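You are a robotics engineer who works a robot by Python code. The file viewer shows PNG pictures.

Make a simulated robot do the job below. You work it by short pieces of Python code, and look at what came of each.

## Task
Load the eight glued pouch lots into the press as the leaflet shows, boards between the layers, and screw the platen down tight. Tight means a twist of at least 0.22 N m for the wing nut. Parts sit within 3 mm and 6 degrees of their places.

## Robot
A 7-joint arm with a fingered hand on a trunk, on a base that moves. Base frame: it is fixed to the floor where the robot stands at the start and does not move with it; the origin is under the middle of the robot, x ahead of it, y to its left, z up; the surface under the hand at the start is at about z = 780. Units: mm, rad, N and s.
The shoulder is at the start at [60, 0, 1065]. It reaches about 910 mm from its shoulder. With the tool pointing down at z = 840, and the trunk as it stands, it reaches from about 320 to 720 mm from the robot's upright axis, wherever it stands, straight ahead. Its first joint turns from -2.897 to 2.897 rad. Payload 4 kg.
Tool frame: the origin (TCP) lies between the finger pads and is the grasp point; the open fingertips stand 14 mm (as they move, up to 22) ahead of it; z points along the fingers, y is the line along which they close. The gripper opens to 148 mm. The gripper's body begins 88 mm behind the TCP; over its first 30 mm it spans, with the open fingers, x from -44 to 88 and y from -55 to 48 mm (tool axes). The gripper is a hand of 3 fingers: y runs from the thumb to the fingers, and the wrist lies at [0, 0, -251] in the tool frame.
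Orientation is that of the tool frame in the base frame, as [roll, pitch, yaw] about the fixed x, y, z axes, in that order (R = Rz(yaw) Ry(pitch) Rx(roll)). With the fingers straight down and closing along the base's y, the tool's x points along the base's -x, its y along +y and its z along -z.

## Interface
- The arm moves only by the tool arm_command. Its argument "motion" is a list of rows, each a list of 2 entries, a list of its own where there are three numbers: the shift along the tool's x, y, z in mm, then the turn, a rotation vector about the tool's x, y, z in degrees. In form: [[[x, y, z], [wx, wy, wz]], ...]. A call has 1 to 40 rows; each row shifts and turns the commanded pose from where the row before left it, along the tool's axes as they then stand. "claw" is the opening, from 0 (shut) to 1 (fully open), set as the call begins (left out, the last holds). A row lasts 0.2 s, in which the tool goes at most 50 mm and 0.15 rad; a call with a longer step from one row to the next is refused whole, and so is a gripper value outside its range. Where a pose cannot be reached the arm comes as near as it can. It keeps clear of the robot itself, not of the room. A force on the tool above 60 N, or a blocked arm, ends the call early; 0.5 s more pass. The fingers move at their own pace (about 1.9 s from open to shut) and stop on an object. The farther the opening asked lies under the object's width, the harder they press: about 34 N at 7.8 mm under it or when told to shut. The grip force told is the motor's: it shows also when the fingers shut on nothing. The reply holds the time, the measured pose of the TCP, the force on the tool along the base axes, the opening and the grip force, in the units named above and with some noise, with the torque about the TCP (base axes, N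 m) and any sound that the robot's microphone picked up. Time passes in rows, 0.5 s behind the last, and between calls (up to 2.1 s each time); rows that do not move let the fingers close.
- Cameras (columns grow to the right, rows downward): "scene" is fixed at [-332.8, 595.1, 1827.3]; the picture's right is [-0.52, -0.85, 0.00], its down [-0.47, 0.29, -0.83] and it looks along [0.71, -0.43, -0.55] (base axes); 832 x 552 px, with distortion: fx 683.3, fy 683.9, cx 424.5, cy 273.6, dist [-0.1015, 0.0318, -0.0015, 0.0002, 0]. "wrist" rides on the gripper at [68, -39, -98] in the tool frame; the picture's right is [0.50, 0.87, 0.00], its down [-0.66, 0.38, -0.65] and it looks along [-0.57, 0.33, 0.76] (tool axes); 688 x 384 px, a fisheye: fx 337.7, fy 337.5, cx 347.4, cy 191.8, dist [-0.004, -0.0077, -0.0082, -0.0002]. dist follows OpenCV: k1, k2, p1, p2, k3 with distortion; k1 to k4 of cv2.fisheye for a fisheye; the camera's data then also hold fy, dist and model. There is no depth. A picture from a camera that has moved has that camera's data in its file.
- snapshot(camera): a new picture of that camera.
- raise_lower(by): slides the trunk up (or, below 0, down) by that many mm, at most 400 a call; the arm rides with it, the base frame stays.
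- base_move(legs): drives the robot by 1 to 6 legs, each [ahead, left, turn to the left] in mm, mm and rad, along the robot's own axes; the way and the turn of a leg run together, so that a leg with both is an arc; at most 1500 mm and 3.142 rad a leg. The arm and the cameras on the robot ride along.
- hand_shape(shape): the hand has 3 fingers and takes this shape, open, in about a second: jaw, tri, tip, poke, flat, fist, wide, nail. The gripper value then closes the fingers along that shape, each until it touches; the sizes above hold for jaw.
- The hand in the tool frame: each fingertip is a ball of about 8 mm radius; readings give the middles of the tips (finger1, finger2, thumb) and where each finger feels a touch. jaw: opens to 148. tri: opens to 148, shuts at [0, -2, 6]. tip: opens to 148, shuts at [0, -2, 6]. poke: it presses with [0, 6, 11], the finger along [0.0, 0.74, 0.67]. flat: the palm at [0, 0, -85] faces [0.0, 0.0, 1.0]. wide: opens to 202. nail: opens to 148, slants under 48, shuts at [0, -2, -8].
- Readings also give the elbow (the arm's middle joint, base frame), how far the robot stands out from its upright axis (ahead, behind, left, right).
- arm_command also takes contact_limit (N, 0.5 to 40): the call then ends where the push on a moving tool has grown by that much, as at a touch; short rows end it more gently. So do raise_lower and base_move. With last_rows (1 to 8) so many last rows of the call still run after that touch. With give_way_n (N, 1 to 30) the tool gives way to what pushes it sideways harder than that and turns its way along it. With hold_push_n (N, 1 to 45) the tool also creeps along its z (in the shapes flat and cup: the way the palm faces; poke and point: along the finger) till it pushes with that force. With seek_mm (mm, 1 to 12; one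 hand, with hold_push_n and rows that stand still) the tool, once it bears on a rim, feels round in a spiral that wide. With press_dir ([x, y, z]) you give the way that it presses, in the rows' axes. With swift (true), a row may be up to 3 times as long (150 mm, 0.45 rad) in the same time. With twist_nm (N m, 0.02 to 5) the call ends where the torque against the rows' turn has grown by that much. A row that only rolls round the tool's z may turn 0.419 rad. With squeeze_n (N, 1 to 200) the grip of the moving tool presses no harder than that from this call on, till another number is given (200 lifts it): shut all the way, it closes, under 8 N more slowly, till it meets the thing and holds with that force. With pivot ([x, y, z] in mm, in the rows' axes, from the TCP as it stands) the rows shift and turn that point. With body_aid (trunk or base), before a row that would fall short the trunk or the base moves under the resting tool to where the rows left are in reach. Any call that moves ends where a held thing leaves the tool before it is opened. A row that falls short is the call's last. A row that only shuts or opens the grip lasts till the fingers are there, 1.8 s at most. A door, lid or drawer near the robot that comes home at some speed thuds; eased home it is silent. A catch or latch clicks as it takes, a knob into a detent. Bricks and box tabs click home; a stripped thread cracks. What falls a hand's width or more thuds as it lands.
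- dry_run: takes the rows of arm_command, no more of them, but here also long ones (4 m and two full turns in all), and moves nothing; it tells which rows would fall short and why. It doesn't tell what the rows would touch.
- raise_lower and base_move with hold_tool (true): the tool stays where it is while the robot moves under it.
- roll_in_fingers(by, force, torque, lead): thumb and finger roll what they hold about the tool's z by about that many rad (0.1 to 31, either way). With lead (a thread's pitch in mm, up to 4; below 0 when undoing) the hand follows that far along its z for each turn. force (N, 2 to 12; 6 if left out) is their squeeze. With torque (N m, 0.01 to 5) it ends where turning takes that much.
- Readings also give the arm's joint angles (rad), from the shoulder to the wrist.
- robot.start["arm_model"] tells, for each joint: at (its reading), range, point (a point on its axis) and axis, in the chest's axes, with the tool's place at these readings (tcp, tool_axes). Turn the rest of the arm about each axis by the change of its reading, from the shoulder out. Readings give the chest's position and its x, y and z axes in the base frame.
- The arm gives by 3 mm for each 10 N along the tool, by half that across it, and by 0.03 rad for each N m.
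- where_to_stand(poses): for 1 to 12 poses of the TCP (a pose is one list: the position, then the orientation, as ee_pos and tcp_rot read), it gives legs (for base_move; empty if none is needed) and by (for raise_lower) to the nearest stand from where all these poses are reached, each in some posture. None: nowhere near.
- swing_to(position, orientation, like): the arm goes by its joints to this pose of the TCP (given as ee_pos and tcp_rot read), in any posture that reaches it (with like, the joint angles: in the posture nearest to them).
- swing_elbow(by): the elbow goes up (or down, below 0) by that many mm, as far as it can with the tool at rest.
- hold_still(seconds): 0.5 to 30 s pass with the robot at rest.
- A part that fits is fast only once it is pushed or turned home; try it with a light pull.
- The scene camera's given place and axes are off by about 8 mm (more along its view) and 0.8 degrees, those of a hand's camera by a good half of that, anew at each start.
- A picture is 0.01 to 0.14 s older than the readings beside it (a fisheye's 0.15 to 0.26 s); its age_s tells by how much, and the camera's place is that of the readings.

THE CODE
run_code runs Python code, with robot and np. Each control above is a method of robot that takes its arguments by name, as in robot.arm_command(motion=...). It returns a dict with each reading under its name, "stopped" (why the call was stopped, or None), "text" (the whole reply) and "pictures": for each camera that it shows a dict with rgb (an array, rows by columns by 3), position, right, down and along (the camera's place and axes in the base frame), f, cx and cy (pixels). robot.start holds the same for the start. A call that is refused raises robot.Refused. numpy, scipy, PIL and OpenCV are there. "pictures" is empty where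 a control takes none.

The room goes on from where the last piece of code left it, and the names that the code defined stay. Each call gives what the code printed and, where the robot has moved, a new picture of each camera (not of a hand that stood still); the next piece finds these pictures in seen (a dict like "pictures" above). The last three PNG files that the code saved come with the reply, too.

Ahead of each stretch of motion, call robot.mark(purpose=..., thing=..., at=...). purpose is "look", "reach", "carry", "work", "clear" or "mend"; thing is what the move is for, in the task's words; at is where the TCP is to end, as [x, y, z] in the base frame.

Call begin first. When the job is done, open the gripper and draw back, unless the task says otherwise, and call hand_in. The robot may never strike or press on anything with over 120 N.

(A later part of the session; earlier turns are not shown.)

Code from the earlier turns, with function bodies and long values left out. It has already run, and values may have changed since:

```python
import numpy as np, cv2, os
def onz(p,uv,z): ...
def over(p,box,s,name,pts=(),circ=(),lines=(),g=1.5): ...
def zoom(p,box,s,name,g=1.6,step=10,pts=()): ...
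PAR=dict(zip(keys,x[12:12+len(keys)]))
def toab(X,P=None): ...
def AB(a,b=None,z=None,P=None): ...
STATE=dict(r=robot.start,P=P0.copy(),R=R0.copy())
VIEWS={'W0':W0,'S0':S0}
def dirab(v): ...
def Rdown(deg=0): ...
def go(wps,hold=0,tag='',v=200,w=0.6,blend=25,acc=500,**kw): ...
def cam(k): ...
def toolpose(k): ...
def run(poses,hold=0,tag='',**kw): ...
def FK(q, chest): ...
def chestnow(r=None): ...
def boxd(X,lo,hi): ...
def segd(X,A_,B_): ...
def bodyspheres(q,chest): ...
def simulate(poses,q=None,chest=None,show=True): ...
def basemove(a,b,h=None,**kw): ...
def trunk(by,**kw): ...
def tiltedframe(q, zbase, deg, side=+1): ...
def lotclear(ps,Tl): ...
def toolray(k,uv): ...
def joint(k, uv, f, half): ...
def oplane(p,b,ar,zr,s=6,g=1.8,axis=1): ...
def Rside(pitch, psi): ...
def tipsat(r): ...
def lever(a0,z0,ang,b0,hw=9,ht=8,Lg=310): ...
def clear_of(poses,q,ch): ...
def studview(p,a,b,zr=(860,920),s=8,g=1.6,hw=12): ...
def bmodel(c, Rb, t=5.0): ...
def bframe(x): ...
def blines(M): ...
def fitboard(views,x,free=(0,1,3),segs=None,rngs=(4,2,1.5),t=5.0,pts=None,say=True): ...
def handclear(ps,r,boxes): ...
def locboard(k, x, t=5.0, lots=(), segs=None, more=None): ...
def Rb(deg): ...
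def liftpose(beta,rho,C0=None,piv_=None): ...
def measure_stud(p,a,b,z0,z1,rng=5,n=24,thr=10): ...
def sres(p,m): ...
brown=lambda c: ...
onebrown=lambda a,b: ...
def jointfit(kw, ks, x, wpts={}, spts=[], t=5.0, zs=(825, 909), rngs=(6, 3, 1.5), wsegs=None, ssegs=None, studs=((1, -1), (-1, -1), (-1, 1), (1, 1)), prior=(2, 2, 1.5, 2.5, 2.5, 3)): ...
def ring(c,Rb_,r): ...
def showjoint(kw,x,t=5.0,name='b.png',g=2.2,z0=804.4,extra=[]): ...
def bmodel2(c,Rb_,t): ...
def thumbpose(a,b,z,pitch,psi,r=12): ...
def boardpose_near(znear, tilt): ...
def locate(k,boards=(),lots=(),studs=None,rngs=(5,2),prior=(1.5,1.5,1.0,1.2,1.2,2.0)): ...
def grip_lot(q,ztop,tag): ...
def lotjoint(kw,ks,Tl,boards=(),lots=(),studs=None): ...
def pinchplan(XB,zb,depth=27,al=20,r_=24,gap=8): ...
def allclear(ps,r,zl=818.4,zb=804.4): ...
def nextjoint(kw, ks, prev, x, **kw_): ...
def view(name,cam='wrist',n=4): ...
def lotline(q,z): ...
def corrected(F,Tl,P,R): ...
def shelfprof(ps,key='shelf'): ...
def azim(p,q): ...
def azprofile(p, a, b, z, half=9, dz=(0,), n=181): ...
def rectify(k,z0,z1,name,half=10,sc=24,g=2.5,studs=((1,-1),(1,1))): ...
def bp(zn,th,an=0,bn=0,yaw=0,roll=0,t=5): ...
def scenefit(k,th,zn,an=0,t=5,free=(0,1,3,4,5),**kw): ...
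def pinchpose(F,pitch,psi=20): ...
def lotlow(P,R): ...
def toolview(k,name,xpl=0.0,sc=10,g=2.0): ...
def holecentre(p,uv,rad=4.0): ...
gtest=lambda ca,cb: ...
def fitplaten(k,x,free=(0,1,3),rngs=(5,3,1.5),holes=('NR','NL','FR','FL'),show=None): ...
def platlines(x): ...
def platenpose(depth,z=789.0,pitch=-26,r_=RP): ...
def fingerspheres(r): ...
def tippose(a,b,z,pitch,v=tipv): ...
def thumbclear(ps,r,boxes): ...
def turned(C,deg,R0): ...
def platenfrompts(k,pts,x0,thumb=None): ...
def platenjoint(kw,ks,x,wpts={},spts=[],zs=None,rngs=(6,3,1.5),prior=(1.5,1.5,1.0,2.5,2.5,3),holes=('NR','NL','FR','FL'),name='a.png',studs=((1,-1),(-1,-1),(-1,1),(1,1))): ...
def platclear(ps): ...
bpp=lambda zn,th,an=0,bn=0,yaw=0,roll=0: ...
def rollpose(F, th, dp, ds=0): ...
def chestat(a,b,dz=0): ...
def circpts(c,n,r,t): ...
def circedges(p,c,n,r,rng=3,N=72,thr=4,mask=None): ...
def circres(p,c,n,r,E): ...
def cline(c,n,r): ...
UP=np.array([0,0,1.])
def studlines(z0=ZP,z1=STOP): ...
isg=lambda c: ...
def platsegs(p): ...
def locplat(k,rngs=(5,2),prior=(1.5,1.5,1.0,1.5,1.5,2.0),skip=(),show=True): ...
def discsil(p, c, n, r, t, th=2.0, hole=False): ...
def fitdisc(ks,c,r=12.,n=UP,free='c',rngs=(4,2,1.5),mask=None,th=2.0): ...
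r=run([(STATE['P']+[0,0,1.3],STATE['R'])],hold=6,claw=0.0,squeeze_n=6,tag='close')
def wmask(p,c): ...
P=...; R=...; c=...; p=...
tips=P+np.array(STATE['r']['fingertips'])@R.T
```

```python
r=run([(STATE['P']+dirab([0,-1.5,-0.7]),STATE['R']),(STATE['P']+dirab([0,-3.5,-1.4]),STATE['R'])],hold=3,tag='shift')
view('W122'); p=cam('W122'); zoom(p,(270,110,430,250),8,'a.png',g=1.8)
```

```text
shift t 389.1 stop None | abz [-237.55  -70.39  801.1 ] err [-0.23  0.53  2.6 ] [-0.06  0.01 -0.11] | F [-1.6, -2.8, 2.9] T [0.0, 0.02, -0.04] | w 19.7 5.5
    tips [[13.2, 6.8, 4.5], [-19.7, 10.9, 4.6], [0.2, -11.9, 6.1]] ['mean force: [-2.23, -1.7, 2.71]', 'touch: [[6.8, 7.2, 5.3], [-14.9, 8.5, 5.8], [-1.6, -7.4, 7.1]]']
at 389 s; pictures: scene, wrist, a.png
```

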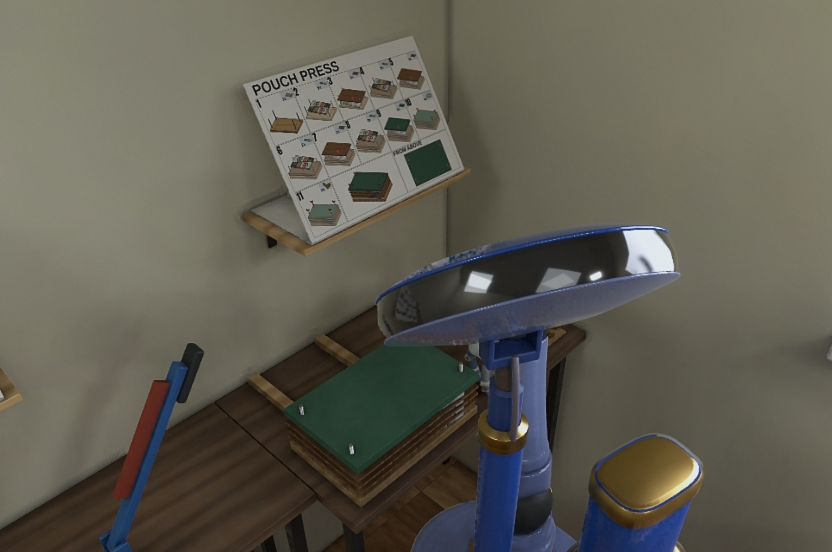

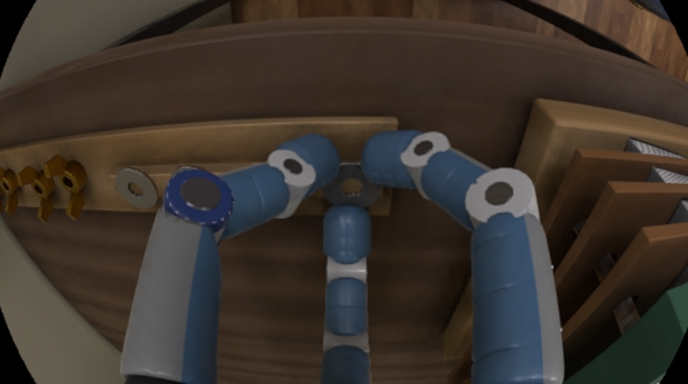

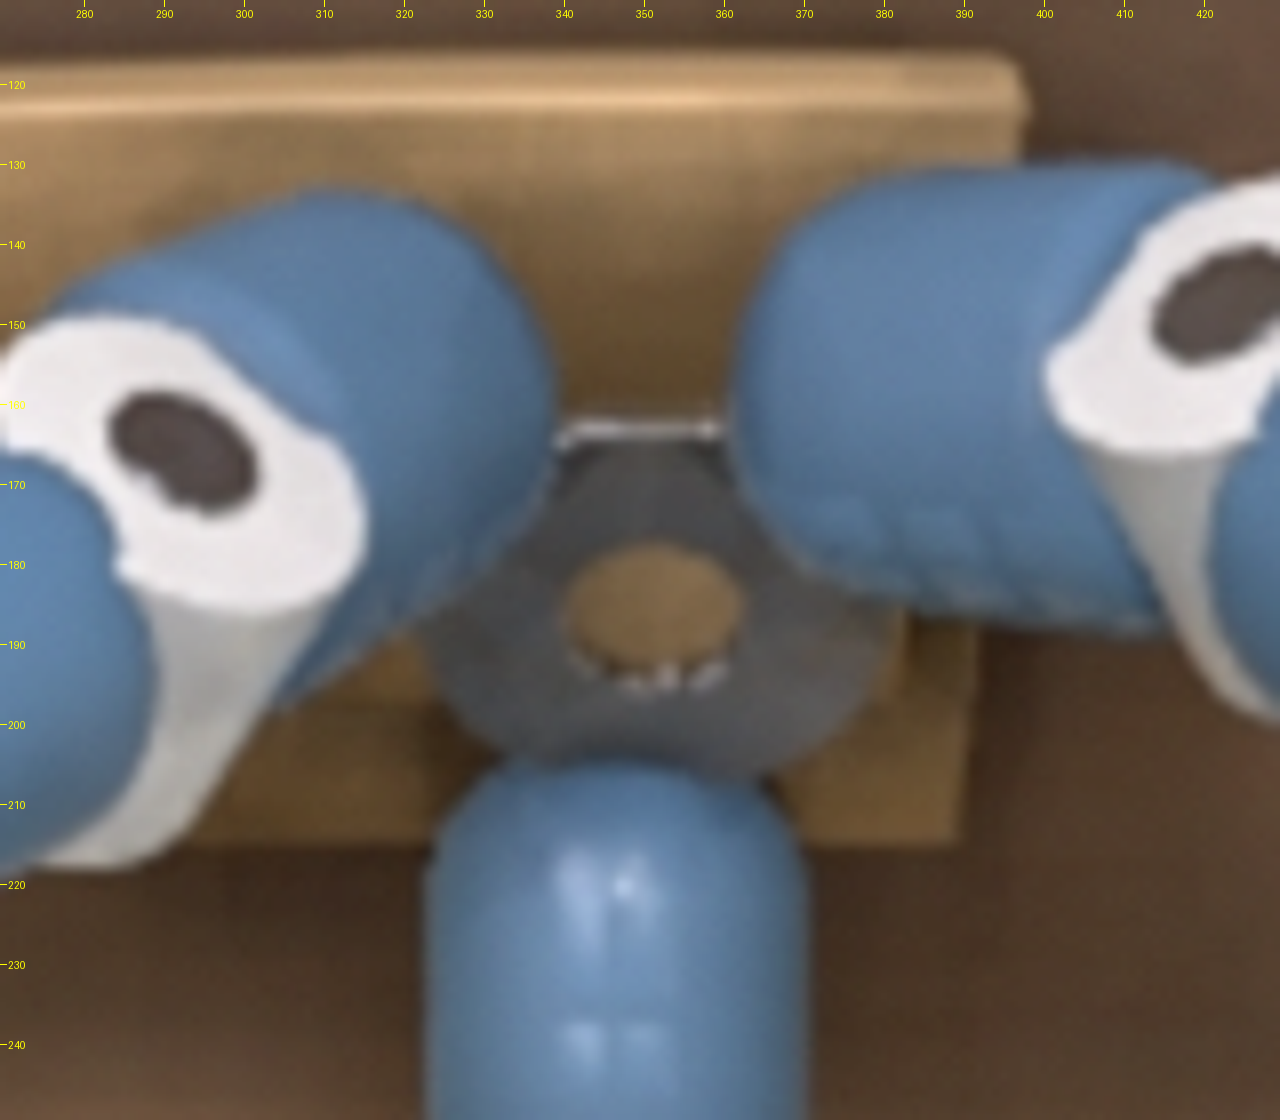

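```python
SA,SB=PAR['sa'],PAR['sb']
def touches(r):
    l=[l for l in r['text'].split('\n') if l.startswith('touch')]
    return eval(l[0].split(':',1)[1].replace('-,','None,').replace('-]','None]')) if l else [None]*3
robot.mark(purpose='carry',thing='first washer',at=[float(v) for v in AB(-SA,-SB-5,908)])
P0=STATE['P'].copy()
r=run([(P0+[0,0,h],STATE['R']) for h in(3,8,15,25)],tag='lift')
if not r['stopped'] and all(t is not None for t in touches(r)):
    a0=toab(P0)
    r=go([(AB(a0[0],a0[1],900),None),(AB(a0[0]+20,-74,948),None),(AB(-SA+0.8,-SB-5.4,948),None),(AB(-SA+0.8,-SB-5.4,940),None)],v=150,blend=20,hold=3,tag='over')
view('W123'); p=cam('W123'); zoom(p,(270,100,430,240),8,'a.png',g=1.6)
```

```text
lift t 390.4 stop stopped in row 4: the held thing left the tool; the commanded pose is now the measured one | abz [-239.14  -70.62  814.1 ] err [-0.03 -1.07 -9.4 ] [-0.11  0.03 -0.06] | F [-0.5, 0.3, 1.0] T [0.0, 0.03, -0.02] | w 6.1 0.1
    tips [[11.0, 6.5, 6.6], [-15.7, 10.1, 6.9], [0.7, -6.5, 6.0]] ['stopped in row 4: the held thing left the tool; the commanded pose is now the measured one']
at 390 s; pictures: scene, wrist, a.png
```

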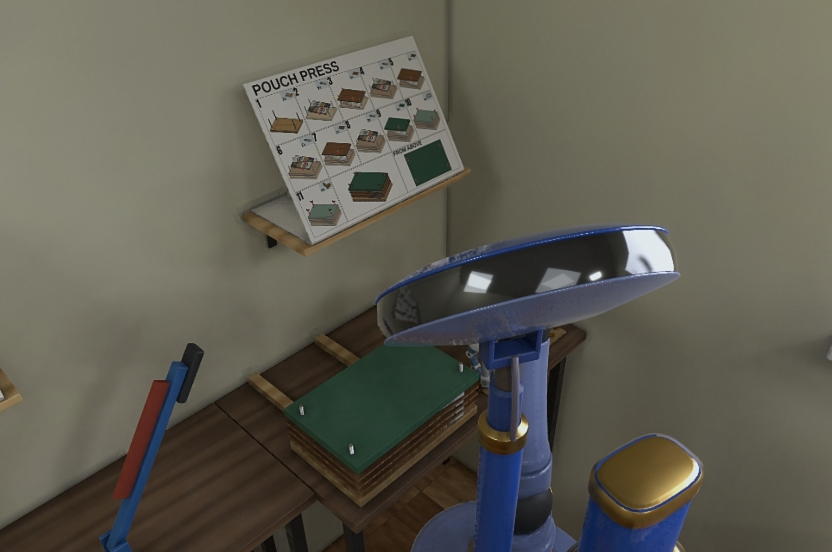

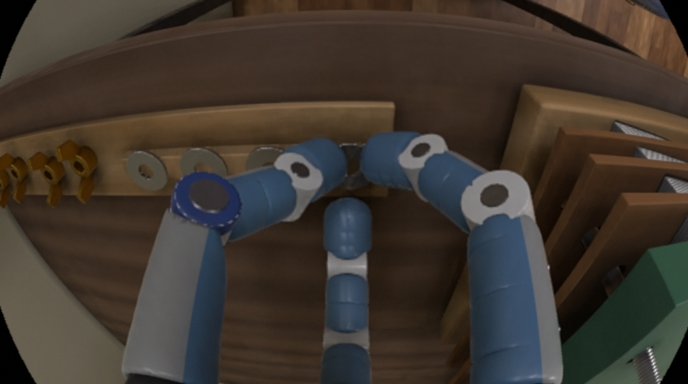

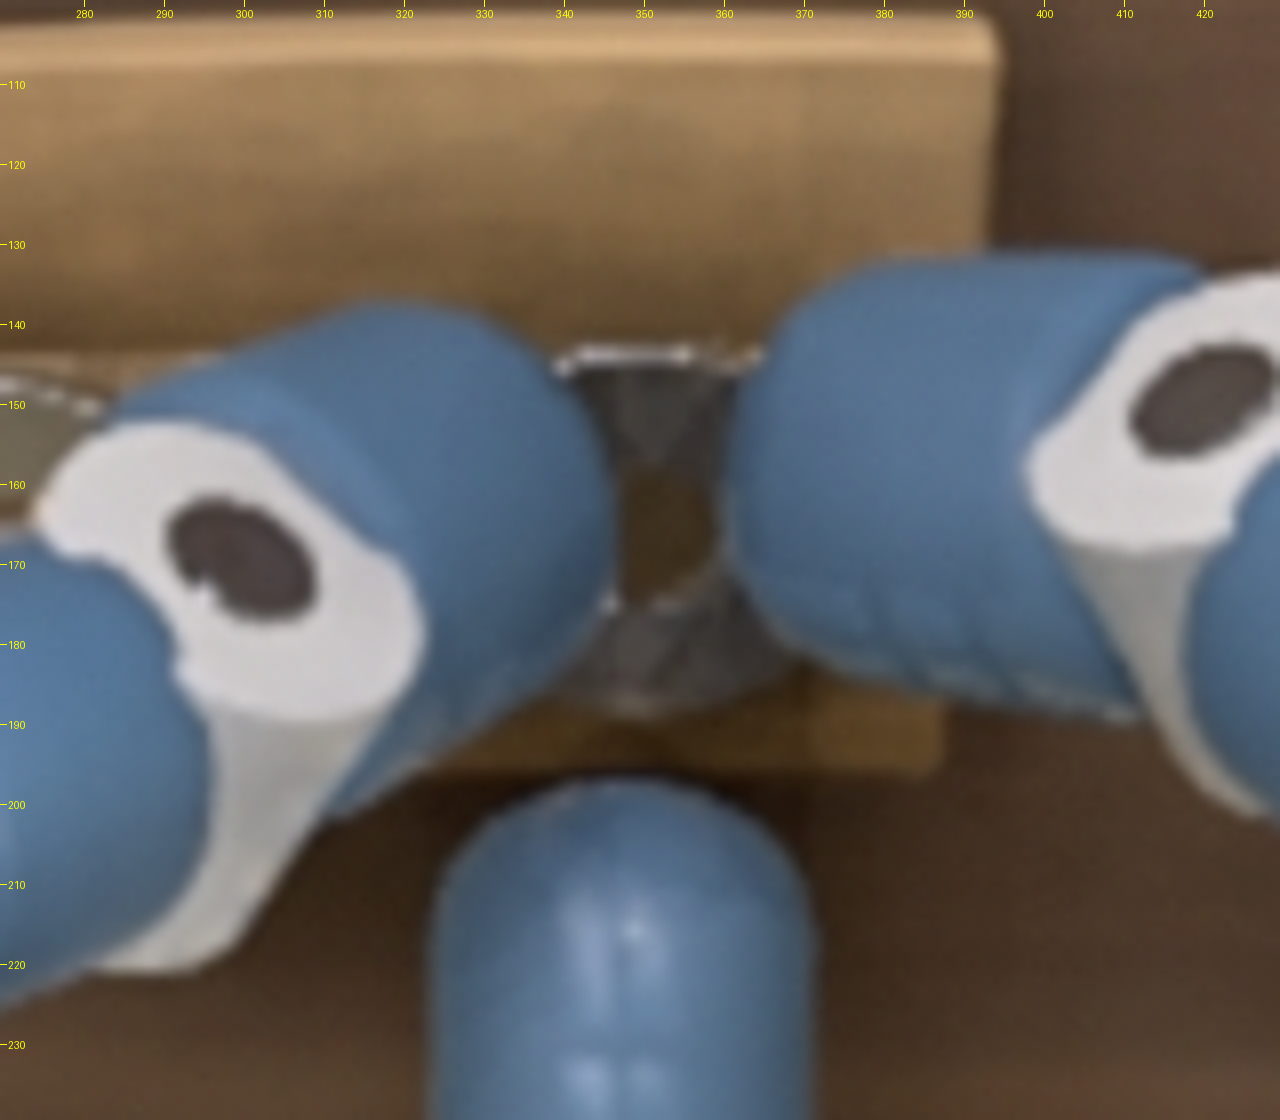

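```python
robot.mark(purpose='mend',thing='first washer',at=[float(v) for v in AB(-266,-68,835)])
r=go([(AB(-245,-70,828),Rdown(60)),(AB(-266,-68,835),Rdown(60))],v=100,tag='clear')
r=robot.hand_shape(shape='nail'); STATE['r']=r; print(r['text'])
r=go([(AB(-239,-68,832),Rdown(60))],v=25,hold=4,claw=0.30,tag='nail')
view('W124'); p=cam('W124'); zoom(p,(230,90,470,290),6,'a.png',g=1.6); print(r['text'])
```

```text
clear t 391.5 stop None | abz [-266.48  -68.94  832.6 ] err [-0.78 -0.71 -2.4 ] [-0.09  0.26 -0.32] | F [0.0, 0.1, 0.1] T [0.01, -0.01, -0.02] | w 0.1 6.3
    tips [[5.7, 4.1, 7.4], [-7.2, 4.1, 5.8], [0.6, -6.0, 6.4]] []
clock: 392.4
ee_pos: [553.2, -113.3, 832.5]
tcp_rot: [-3.137, -0.003, 2.883]
wrist_force: [-0.5, -0.2, 0.7]
wrist_torque: [0.04, -0.02, -0.01]
width: 138.6
gripper_force: 0.1
shape: nail
fingertips: [[67.5, 39.1, 8.5], [-69.2, 39.9, 7.2], [0.0, -77.1, 7.6]]
joint angles: [0.284, 0.148, -0.276, 1.895, 0.04, 1.105, -1.88]
elbow: [299.3, 48.5, 1194.5]
trunk travel left (down, up): [-305.0, 285.0]
robot x, y, heading: [157.8, 85.7, 0.007]
stands out: [482.0, 318.0, 326.0, 322.0]
chest position: [156.7, 83.7, 869.5]
chest axes: [[1.0, 0.0071, 0.0], [-0.0071, 1.0, 0.0], [0.0, 0.0, 1.0]]
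nail t 394.9 stop None | abz [-239.97  -68.36  831.9 ] err [-0.09 -1.04 -0.1 ] [ 0.25 -0.07 -0.26] | F [-0.1, -0.2, 0.3] T [0.05, -0.01, 0.0] | w 45.1 0.0
    tips [[24.4, 13.5, -8.2], [-24.6, 13.4, -9.5], [0.4, -32.1, -6.3]] ['mean force: [0.0, 0.22, -0.05]']
clock: 394.9
ee_pos: [546.7, -87.8, 831.9]
tcp_rot: [3.137, 0.0, 2.883]
wrist_force: [-0.1, -0.2, 0.3]
mean force: [0.0, 0.22, -0.05]
wrist_torque: [0.05, -0.01, 0.0]
width: 45.1
gripper_force: 0.0
shape: nail
fingertips: [[24.4, 13.5, -8.2], [-24.6, 13.4, -9.5], [0.4, -32.1, -6.3]]
joint angles: [0.251, 0.096, -0.253, 1.967, 0.031, 1.082, -1.824]
elbow: [282.1, 58.2, 1199.0]
joints allow a turn about the tool's z of: [4.887, -1.222]
trunk travel left (down, up): [-305.0, 285.0]
robot x, y, heading: [157.8, 85.7, 0.007]
stands out: [465.0, 318.0, 326.0, 322.0]
chest position: [156.7, 83.7, 869.5]
chest axes: [[1.0, 0.0071, 0.0], [-0.0071, 1.0, 0.0], [0.0, 0.0, 1.0]]
at 395 s; pictures: scene, wrist, a.png
```

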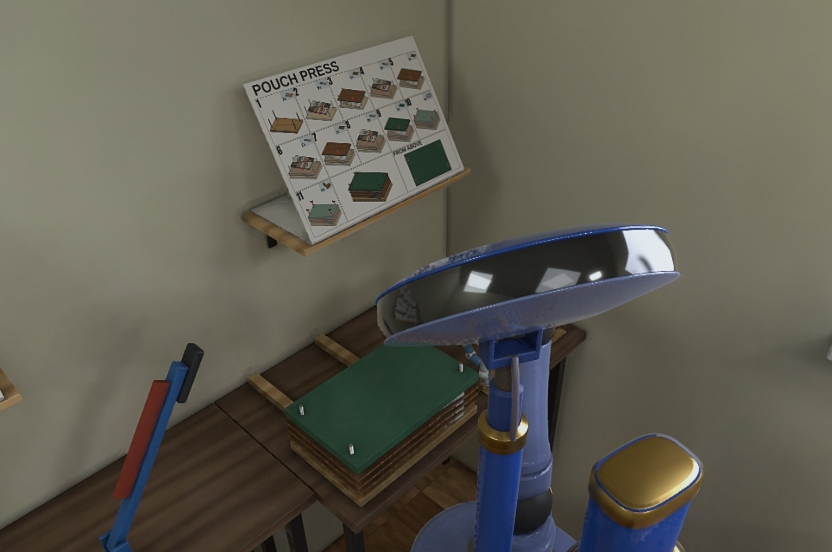

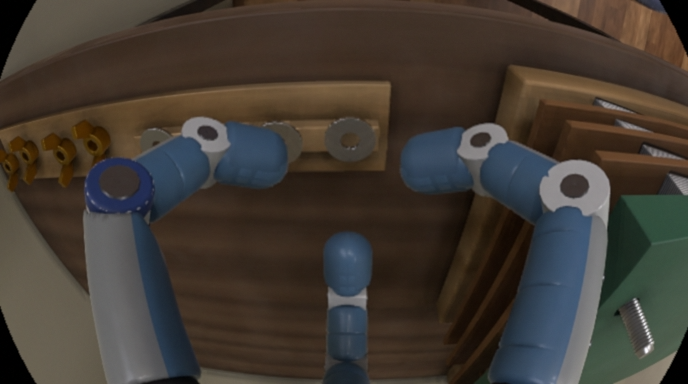

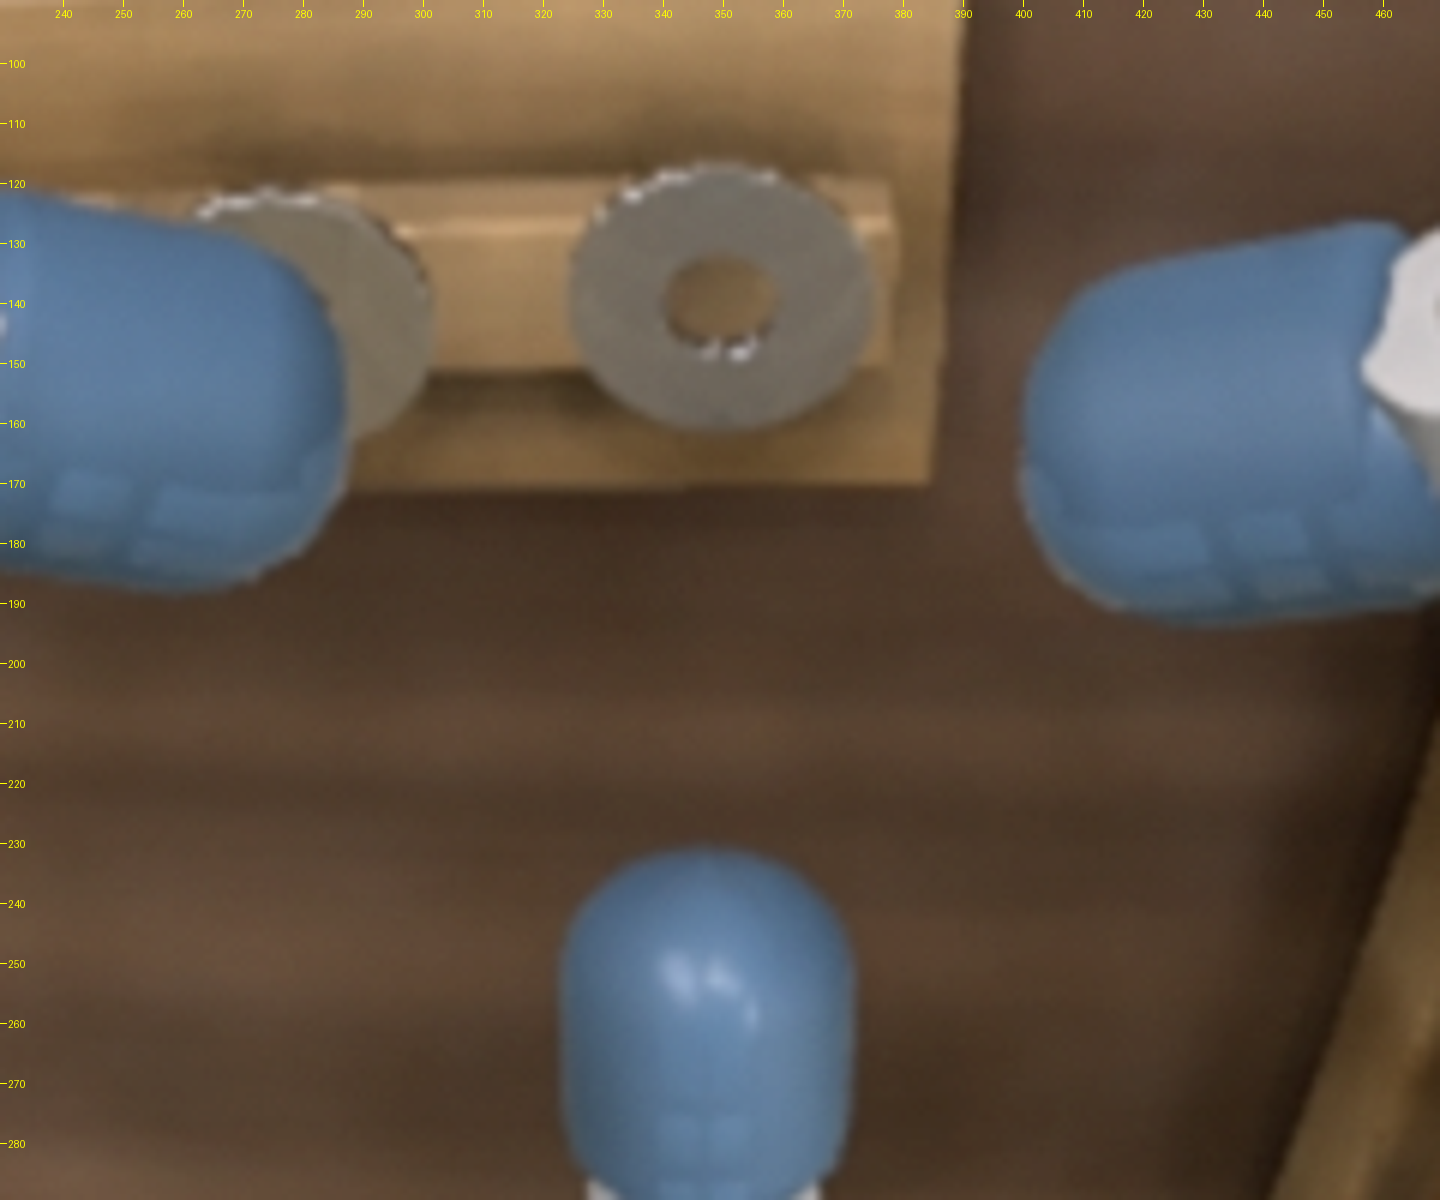

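```python
ER=np.array([[0.866,0.5,0],[-0.866,0.5,0],[0,-1,0]])
for k in sorted([k for k in VIEWS if k[0]=='W'],key=lambda s:int(s[1:])):
    s=VIEWS[k].get('state')
    if s and 'touch:' in s.get('text',''):
        try: T=touches(s)
        except Exception as e: print(k,[l for l in s['text'].split('\n') if l.startswith('touch')]); continue
        out=[]
        for i,t in enumerate(T):
            if t is None: continue
            c_=np.array(s['fingertips'][i]); d=np.array(t)-c_; et=np.cross([0,0,1],ER[i])
            out.append((i,'r',round(c_@ER[i]),'in',round(-d@ER[i],1),'lat',round(d@et,1),'down',round(d[2],1),'|d|',round(np.linalg.norm(d),1)))
        print(k,s['gripper_force'],[tuple(float(v) if not isinstance(v,str) else v for v in o) for o in out])
p=cam('W124'); zoom(p,(380,110,530,230),9,'a.png',g=1.8); zoom(cam('W116'),(370,100,490,200),10,'b.png',g=2.2)
view('S124','scene'); zoom(cam('S124'),(445,325,505,400),14,'c.png',g=1.8)
```

```text
'in', 3.0, 'lat', -4.5, 'down', 0.6, '|d|', 5.4), (1.0, 'r', 43.0, 'in', 3.1, 'lat', 3.8, 'down', -0.9, '|d|', 5.0), (2.0, 'r', 70.0, 'in', 3.1, 'lat', 1.7, 'down', -1.7, '|d|', 3.9)]
W43 18.2 [(0.0, 'r', 41.0, 'in', 2.7, 'lat', -4.5, 'down', 0.2, '|d|', 5.3), (1.0, 'r', 43.0, 'in', 2.3, 'lat', 4.7, 'down', -0.9, '|d|', 5.3), (2.0, 'r', 71.0, 'in', 3.7, 'lat', 1.6, 'down', -1.8, '|d|', 4.4)]
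W50 33.8 [(0.0, 'r', 6.0, 'in', -19.8, 'lat', -5.2, 'down', -25.4, '|d|', 32.6), (1.0, 'r', 7.0, 'in', -29.0, 'lat', 8.3, 'down', -47.9, '|d|', 56.6), (2.0, 'r', 10.0, 'in', 3.3, 'lat', -0.5, 'down', 0.9, '|d|', 3.5)]
W52 0.0 [(0.0, 'r', 19.0, 'in', 3.0, 'lat', -5.1, 'down', 0.4, '|d|', 5.9), (1.0, 'r', 20.0, 'in', 4.2, 'lat', 6.1, 'down', 2.2, '|d|', 7.7)]
W53 0.0 [(0.0, 'r', 19.0, 'in', 2.8, 'lat', -5.5, 'down', 4.8, '|d|', 7.8), (1.0, 'r', 17.0, 'in', 2.5, 'lat', 4.6, 'down', 6.0, '|d|', 7.9)]
W55 0.1 [(2.0, 'r', 18.0, 'in', 7.2, 'lat', -0.4, 'down', -1.6, '|d|', 7.4)]
W56 0.0 [(2.0, 'r', 18.0, 'in', 7.0, 'lat', -0.1, 'down', -2.2, '|d|', 7.3)]
W57 0.0 [(2.0, 'r', 18.0, 'in', 7.0, 'lat', -0.1, 'down', -2.2, '|d|', 7.3)]
W58 0.0 [(0.0, 'r', 18.0, 'in', 2.9, 'lat', -4.8, 'down', 0.2, '|d|', 5.6), (1.0, 'r', 17.0, 'in', 2.7, 'lat', 4.8, 'down', 0.6, '|d|', 5.5)]
W60 0.2 [(0.0, 'r', 19.0, 'in', 2.8, 'lat', -6.0, 'down', 4.1, '|d|', 7.8), (1.0, 'r', 18.0, 'in', 2.9, 'lat', 3.9, 'down', 4.3, '|d|', 6.5)]
W61 14.1 [(2.0, 'r', 10.0, 'in', 3.7, 'lat', 0.0, 'down', -1.0, '|d|', 3.8)]
W62 14.3 [(2.0, 'r', 11.0, 'in', 4.9, 'lat', 0.2, 'down', 0.3, '|d|', 4.9)]
W63 14.3 [(2.0, 'r', 11.0, 'in', 4.9, 'lat', 0.1, 'down', -0.8, '|d|', 5.0)]
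W67 17.9 [(0.0, 'r', 45.0, 'in', 2.1, 'lat', -4.6, 'down', -0.4, '|d|', 5.0), (1.0, 'r', 43.0, 'in', 2.7, 'lat', 4.8, 'down', -0.2, '|d|', 5.5), (2.0, 'r', 70.0, 'in', 4.5, 'lat', -1.1, 'down', -0.1, '|d|', 4.6)]
W68 17.5 [(0.0, 'r', 44.0, 'in', 2.2, 'lat', -5.6, 'down', 0.5, '|d|', 6.0), (1.0, 'r', 42.0, 'in', 1.5, 'lat', 4.1, 'down', 0.1, '|d|', 4.4), (2.0, 'r', 71.0, 'in', 4.0, 'lat', -1.1, 'down', -2.0, '|d|', 4.6)]
W69 17.8 [(0.0, 'r', 44.0, 'in', 2.3, 'lat', -4.4, 'down', 0.1, '|d|', 5.0), (1.0, 'r', 42.0, 'in', 2.8, 'lat', 4.6, 'down', 0.4, '|d|', 5.4), (2.0, 'r', 71.0, 'in', 3.8, 'lat', -0.8, 'down', -1.4, '|d|', 4.1)]
W71 17.9 [(0.0, 'r', 49.0, 'in', 2.3, 'lat', -5.4, 'down', 0.6, '|d|', 5.9), (1.0, 'r', 49.0, 'in', 2.2, 'lat', 3.8, 'down', 0.6, '|d|', 4.4), (2.0, 'r', 67.0, 'in', 3.2, 'lat', 1.3, 'down', -0.6, '|d|', 3.5)]
W72 17.5 [(0.0, 'r', 49.0, 'in', 2.0, 'lat', -4.2, 'down', -0.5, '|d|', 4.6), (1.0, 'r', 49.0, 'in', 2.9, 'lat', 5.5, 'down', 0.2, '|d|', 6.2), (2.0, 'r', 69.0, 'in', 4.2, 'lat', 1.4, 'down', -1.6, '|d|', 4.7)]
W73 17.8 [(0.0, 'r', 49.0, 'in', 1.6, 'lat', -2.6, 'down', -0.6, '|d|', 3.2), (1.0, 'r', 49.0, 'in', 1.4, 'lat', 4.2, 'down', 0.3, '|d|', 4.4), (2.0, 'r', 69.0, 'in', 4.7, 'lat', 1.3, 'down', -1.3, '|d|', 5.0)]
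W76 0.1 [(0.0, 'r', 54.0, 'in', -0.5, 'lat', -2.9, 'down', 7.8, '|d|', 8.4), (1.0, 'r', 55.0, 'in', 0.2, 'lat', 2.0, 'down', 6.9, '|d|', 7.2)]
W79 14.2 [(0.0, 'r', 8.0, 'in', -18.1, 'lat', -6.7, 'down', -23.9, '|d|', 30.7), (1.0, 'r', 5.0, 'in', -30.4, 'lat', 6.3, 'down', -47.6, '|d|', 56.8), (2.0, 'r', 14.0, 'in', 5.5, 'lat', 0.1, 'down', 0.9, '|d|', 5.6)]
W80 34.0 [(0.0, 'r', 7.0, 'in', -20.1, 'lat', -6.6, 'down', -27.2, '|d|', 34.5), (1.0, 'r', 5.0, 'in', -30.2, 'lat', 8.8, 'down', -46.4, '|d|', 56.1), (2.0, 'r', 11.0, 'in', 3.6, 'lat', 0.7, 'down', 2.9, '|d|', 4.7)]
W81 33.8 [(0.0, 'r', 6.0, 'in', -21.2, 'lat', -5.7, 'down', -26.5, '|d|', 34.4), (1.0, 'r', 5.0, 'in', -29.7, 'lat', 7.7, 'down', -47.1, '|d|', 56.2), (2.0, 'r', 12.0, 'in', 4.6, 'lat', 0.3, 'down', 1.4, '|d|', 4.8)]
W82 33.8 [(0.0, 'r', 6.0, 'in', -20.6, 'lat', -6.3, 'down', -27.4, '|d|', 34.9), (1.0, 'r', 5.0, 'in', -29.5, 'lat', 7.9, 'down', -47.3, '|d|', 56.3), (2.0, 'r', 12.0, 'in', 3.8, 'lat', -0.2, 'down', 2.2, '|d|', 4.4)]
W83 33.9 [(0.0, 'r', 6.0, 'in', -20.6, 'lat', -7.1, 'down', -27.4, '|d|', 35.0), (1.0, 'r', 5.0, 'in', -29.9, 'lat', 8.5, 'down', -47.4, '|d|', 56.7), (2.0, 'r', 12.0, 'in', 3.8, 'lat', -0.6, 'down', 1.6, '|d|', 4.2)]
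W84 34.4 [(2.0, 'r', 13.0, 'in', 5.3, 'lat', 0.2, 'down', -0.9, '|d|', 5.4)]
W85 34.0 [(2.0, 'r', 13.0, 'in', 3.5, 'lat', 1.1, 'down', -0.2, '|d|', 3.7)]
W89 18.2 [(0.0, 'r', 46.0, 'in', 2.4, 'lat', -5.9, 'down', 1.1, '|d|', 6.5), (1.0, 'r', 45.0, 'in', 2.1, 'lat', 4.4, 'down', 1.0, '|d|', 5.0), (2.0, 'r', 70.0, 'in', 4.8, 'lat', -1.0, 'down', -1.1, '|d|', 5.0)]
W90 17.9 [(0.0, 'r', 41.0, 'in', 2.2, 'lat', -3.9, 'down', -0.3, '|d|', 4.5), (1.0, 'r', 40.0, 'in', 2.9, 'lat', 4.0, 'down', 0.2, '|d|', 4.9), (2.0, 'r', 73.0, 'in', 5.9, 'lat', -1.1, 'down', -1.9, '|d|', 6.3)]
W91 17.6 [(0.0, 'r', 42.0, 'in', 2.1, 'lat', -3.2, 'down', -0.2, '|d|', 3.8), (1.0, 'r', 39.0, 'in', 1.8, 'lat', 3.6, 'down', -1.3, '|d|', 4.2), (2.0, 'r', 73.0, 'in', 5.5, 'lat', -1.7, 'down', -1.1, '|d|', 5.9)]
W93 18.3 [(0.0, 'r', 45.0, 'in', 1.1, 'lat', -3.5, 'down', -0.2, '|d|', 3.7), (1.0, 'r', 47.0, 'in', 2.5, 'lat', 2.9, 'down', 0.3, '|d|', 3.9), (2.0, 'r', 70.0, 'in', 4.2, 'lat', 0.4, 'down', -0.9, '|d|', 4.3)]
W94 18.3 [(0.0, 'r', 45.0, 'in', 1.8, 'lat', -4.6, 'down', -0.2, '|d|', 5.0), (1.0, 'r', 47.0, 'in', 2.0, 'lat', 4.6, 'down', -0.1, '|d|', 5.0), (2.0, 'r', 70.0, 'in', 4.6, 'lat', 1.0, 'down', -2.1, '|d|', 5.2)]
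W95 17.9 [(0.0, 'r', 45.0, 'in', 1.6, 'lat', -3.2, 'down', -0.6, '|d|', 3.7), (1.0, 'r', 47.0, 'in', 2.2, 'lat', 4.5, 'down', 0.5, '|d|', 5.0), (2.0, 'r', 70.0, 'in', 2.6, 'lat', 0.5, 'down', -2.3, '|d|', 3.5)]
W96 0.1 [(1.0, 'r', 78.0, 'in', -0.9, 'lat', -0.1, 'down', 7.4, '|d|', 7.4)]
W99 0.0 [(2.0, 'r', 33.0, 'in', -34.7, 'lat', 0.3, 'down', -44.8, '|d|', 56.7)]
W104 11.2 [(0.0, 'r', 12.0, 'in', 0.7, 'lat', -5.2, 'down', 9.2, '|d|', 10.6), (1.0, 'r', 12.0, 'in', 1.6, 'lat', 3.4, 'down', 11.4, '|d|', 12.0), (2.0, 'r', 32.0, 'in', -4.9, 'lat', -0.4, 'down', -27.0, '|d|', 27.4)]
W105 14.1 [(1.0, 'r', 6.0, 'in', -30.3, 'lat', 6.1, 'down', -57.9, '|d|', 65.6), (2.0, 'r', 29.0, 'in', 5.4, 'lat', -0.1, 'down', 0.8, '|d|', 5.5)]
W106 34.1 [(0.0, 'r', 2.0, 'in', -26.8, 'lat', -6.0, 'down', -36.1, '|d|', 45.4), (1.0, 'r', 5.0, 'in', -29.5, 'lat', 4.2, 'down', -58.4, '|d|', 65.6), (2.0, 'r', 28.0, 'in', 3.9, 'lat', 0.0, 'down', 2.4, '|d|', 4.6)]
W107 33.6 [(0.0, 'r', 2.0, 'in', -27.2, 'lat', -6.0, 'down', -35.3, '|d|', 45.0), (1.0, 'r', 5.0, 'in', -29.3, 'lat', 5.3, 'down', -57.8, '|d|', 65.0), (2.0, 'r', 28.0, 'in', 3.2, 'lat', -0.6, 'down', 1.5, '|d|', 3.6)]
W108 33.8 [(0.0, 'r', 2.0, 'in', -27.7, 'lat', -7.1, 'down', -35.7, '|d|', 45.7), (1.0, 'r', 5.0, 'in', -29.7, 'lat', 4.6, 'down', -58.3, '|d|', 65.6), (2.0, 'r', 28.0, 'in', 3.7, 'lat', -0.5, 'down', 0.9, '|d|', 3.8)]
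W109 33.5 [(0.0, 'r', 4.0, 'in', -26.3, 'lat', -5.2, 'down', -34.8, '|d|', 44.0), (1.0, 'r', 5.0, 'in', -29.4, 'lat', 4.9, 'down', -57.7, '|d|', 64.9), (2.0, 'r', 28.0, 'in', 4.8, 'lat', 0.1, 'down', 2.1, '|d|', 5.2)]
W110 34.5 [(0.0, 'r', 3.0, 'in', -25.4, 'lat', -5.0, 'down', -34.1, '|d|', 42.8), (1.0, 'r', 4.0, 'in', -29.2, 'lat', 5.9, 'down', -57.6, '|d|', 64.8), (2.0, 'r', 28.0, 'in', 4.0, 'lat', -0.3, 'down', 2.0, '|d|', 4.5)]
W111 13.4 [(2.0, 'r', 30.0, 'in', 4.5, 'lat', 0.4, 'down', -0.3, '|d|', 4.5)]
W112 13.8 [(2.0, 'r', 29.0, 'in', 5.4, 'lat', 0.0, 'down', -0.1, '|d|', 5.4)]
W113 13.5 [(2.0, 'r', 29.0, 'in', 4.4, 'lat', 0.8, 'down', 0.1, '|d|', 4.5)]
W114 12.3 [(2.0, 'r', 36.0, 'in', 4.0, 'lat', 0.9, 'down', -4.6, '|d|', 6.2)]
W115 11.9 [(2.0, 'r', 36.0, 'in', 3.4, 'lat', -0.2, 'down', -5.6, '|d|', 6.6)]
W120 0.1 [(2.0, 'r', 30.0, 'in', -2.1, 'lat', -1.2, 'down', 8.5, '|d|', 8.8)]
W121 5.9 [(0.0, 'r', 18.0, 'in', 2.5, 'lat', 4.5, 'down', 3.3, '|d|', 6.1), (2.0, 'r', 16.0, 'in', 2.7, 'lat', -4.4, 'down', 0.2, '|d|', 5.2)]
W122 5.5 [(0.0, 'r', 15.0, 'in', 5.3, 'lat', 3.5, 'down', 0.8, '|d|', 6.5), (1.0, 'r', 23.0, 'in', 5.4, 'lat', -0.3, 'down', 1.2, '|d|', 5.5), (2.0, 'r', 12.0, 'in', 4.5, 'lat', -1.8, 'down', 1.0, '|d|', 4.9)]
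at 395 s; pictures: a.png, b.png, c.png
```

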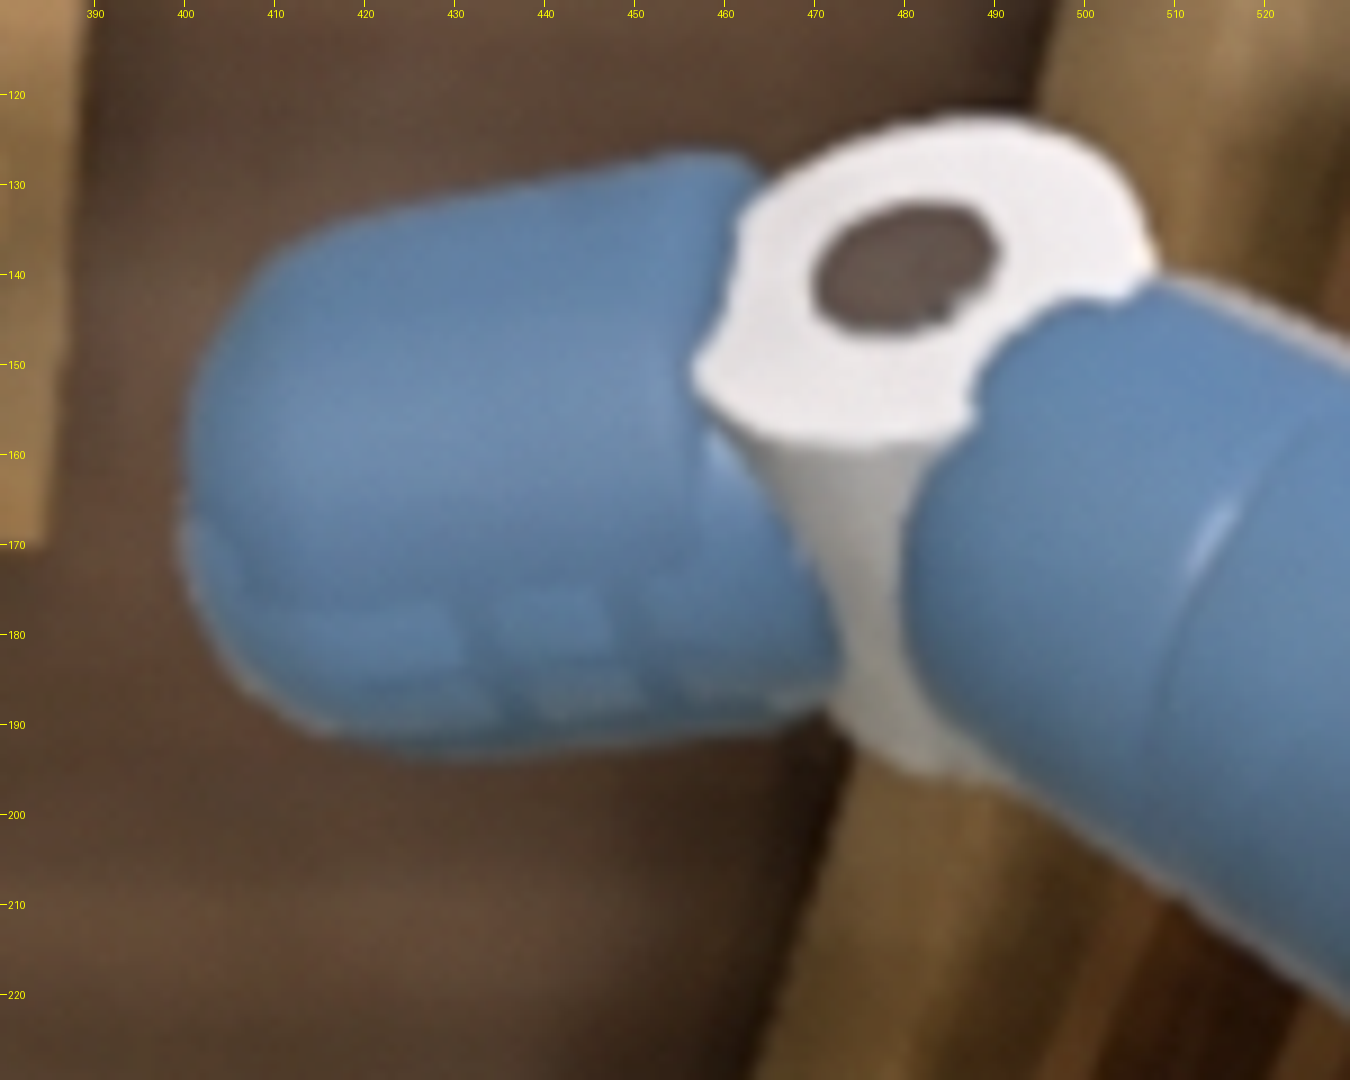

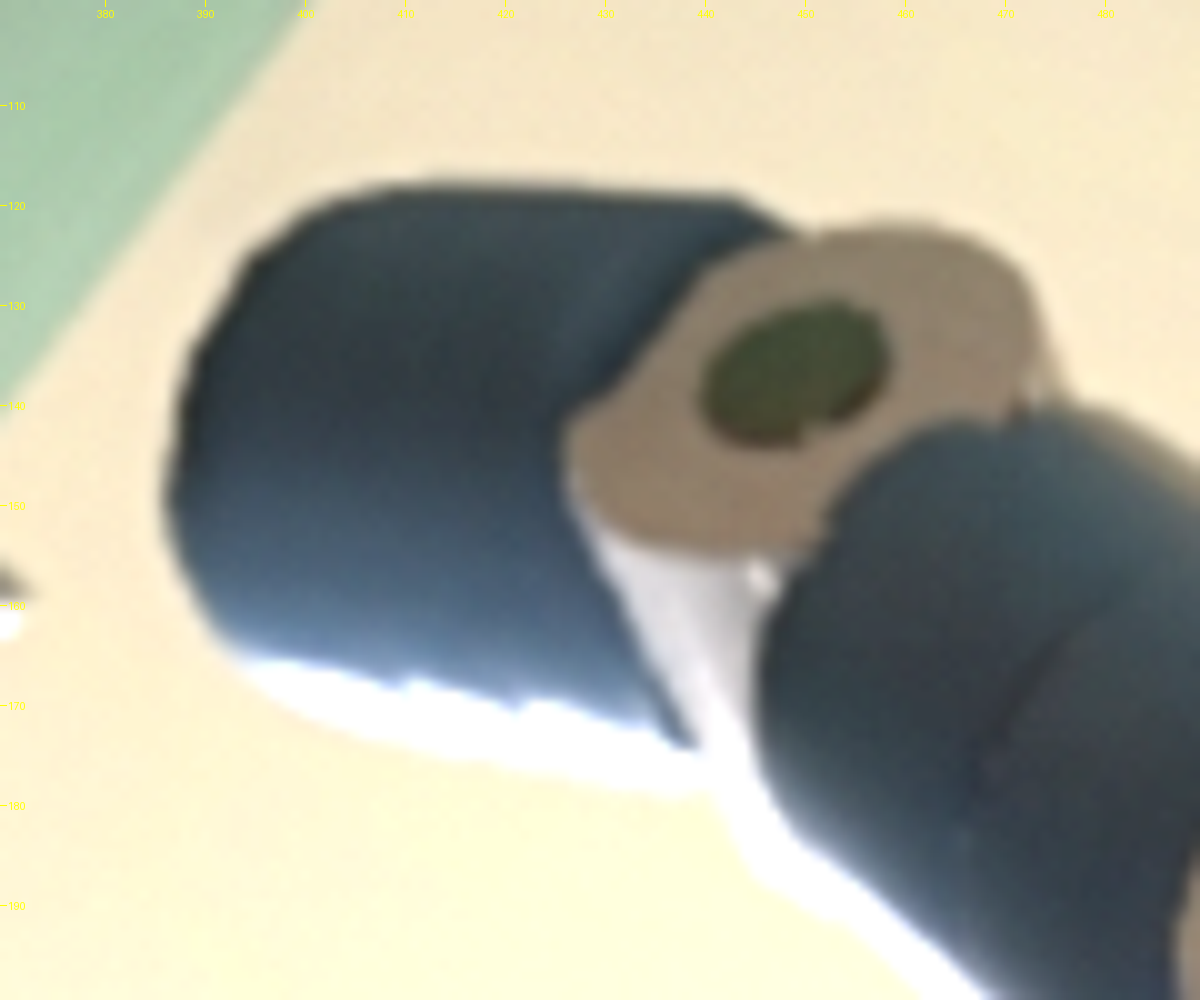

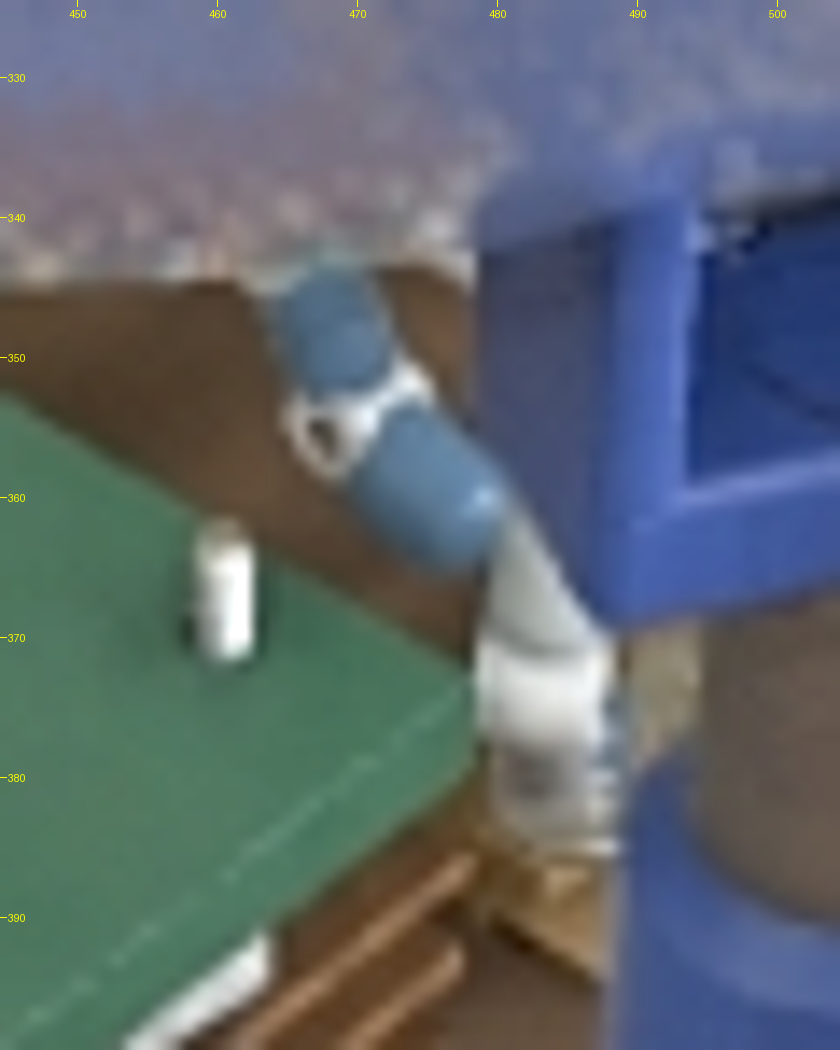

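```python
r=robot.hold_still(seconds=0.5); STATE['r']=r; print(r['fingertips'],r['width'],toab(r['ee_pos']))
view('W125'); p=cam('W125'); P,R=toolpose('W125')
c,_,_=fitdisc(['W125'],AB(-238.5,-64,793.6),12.,free='xy',th=1.5)
c2,_,_=fitdisc(['W125'],c,12.,th=1.5)
print('rel',toab(c)-toab(P),toab(P))
for uv in[(310,127.5),(310,150.8),(379,140)]: print(toab(onz(p,uv,791.6)[0]))
tips=P+np.array(r['fingertips'])@R.T
over(p,(200,90,500,300),5,'a.png',circ=[(t,8) for t in tips],lines=[cline(c,UP,12),cline(c,UP,4.5)],g=1.5)
```

```text
[[26.2, 14.5, -8.0], [-26.4, 15.1, -8.0], [0.2, -30.4, -8.2]] 46.8 [-239.97  -68.36  831.9 ]
disc [-238.4   -63.54  793.6 ] r 12.0 tilt [0. 0.] res 0.19 86
disc [-238.42  -63.27  793.21] r 12.0 tilt [0. 0.] res 0.24 87
rel [  1.08   4.98 -36.85] [-239.48  -68.52  830.45]
[-256.75  -69.7   791.6 ]
[-257.72  -56.58  791.6 ]
[-224.5   -62.66  791.6 ]
at 395 s; pictures: scene, wrist, a.png
```

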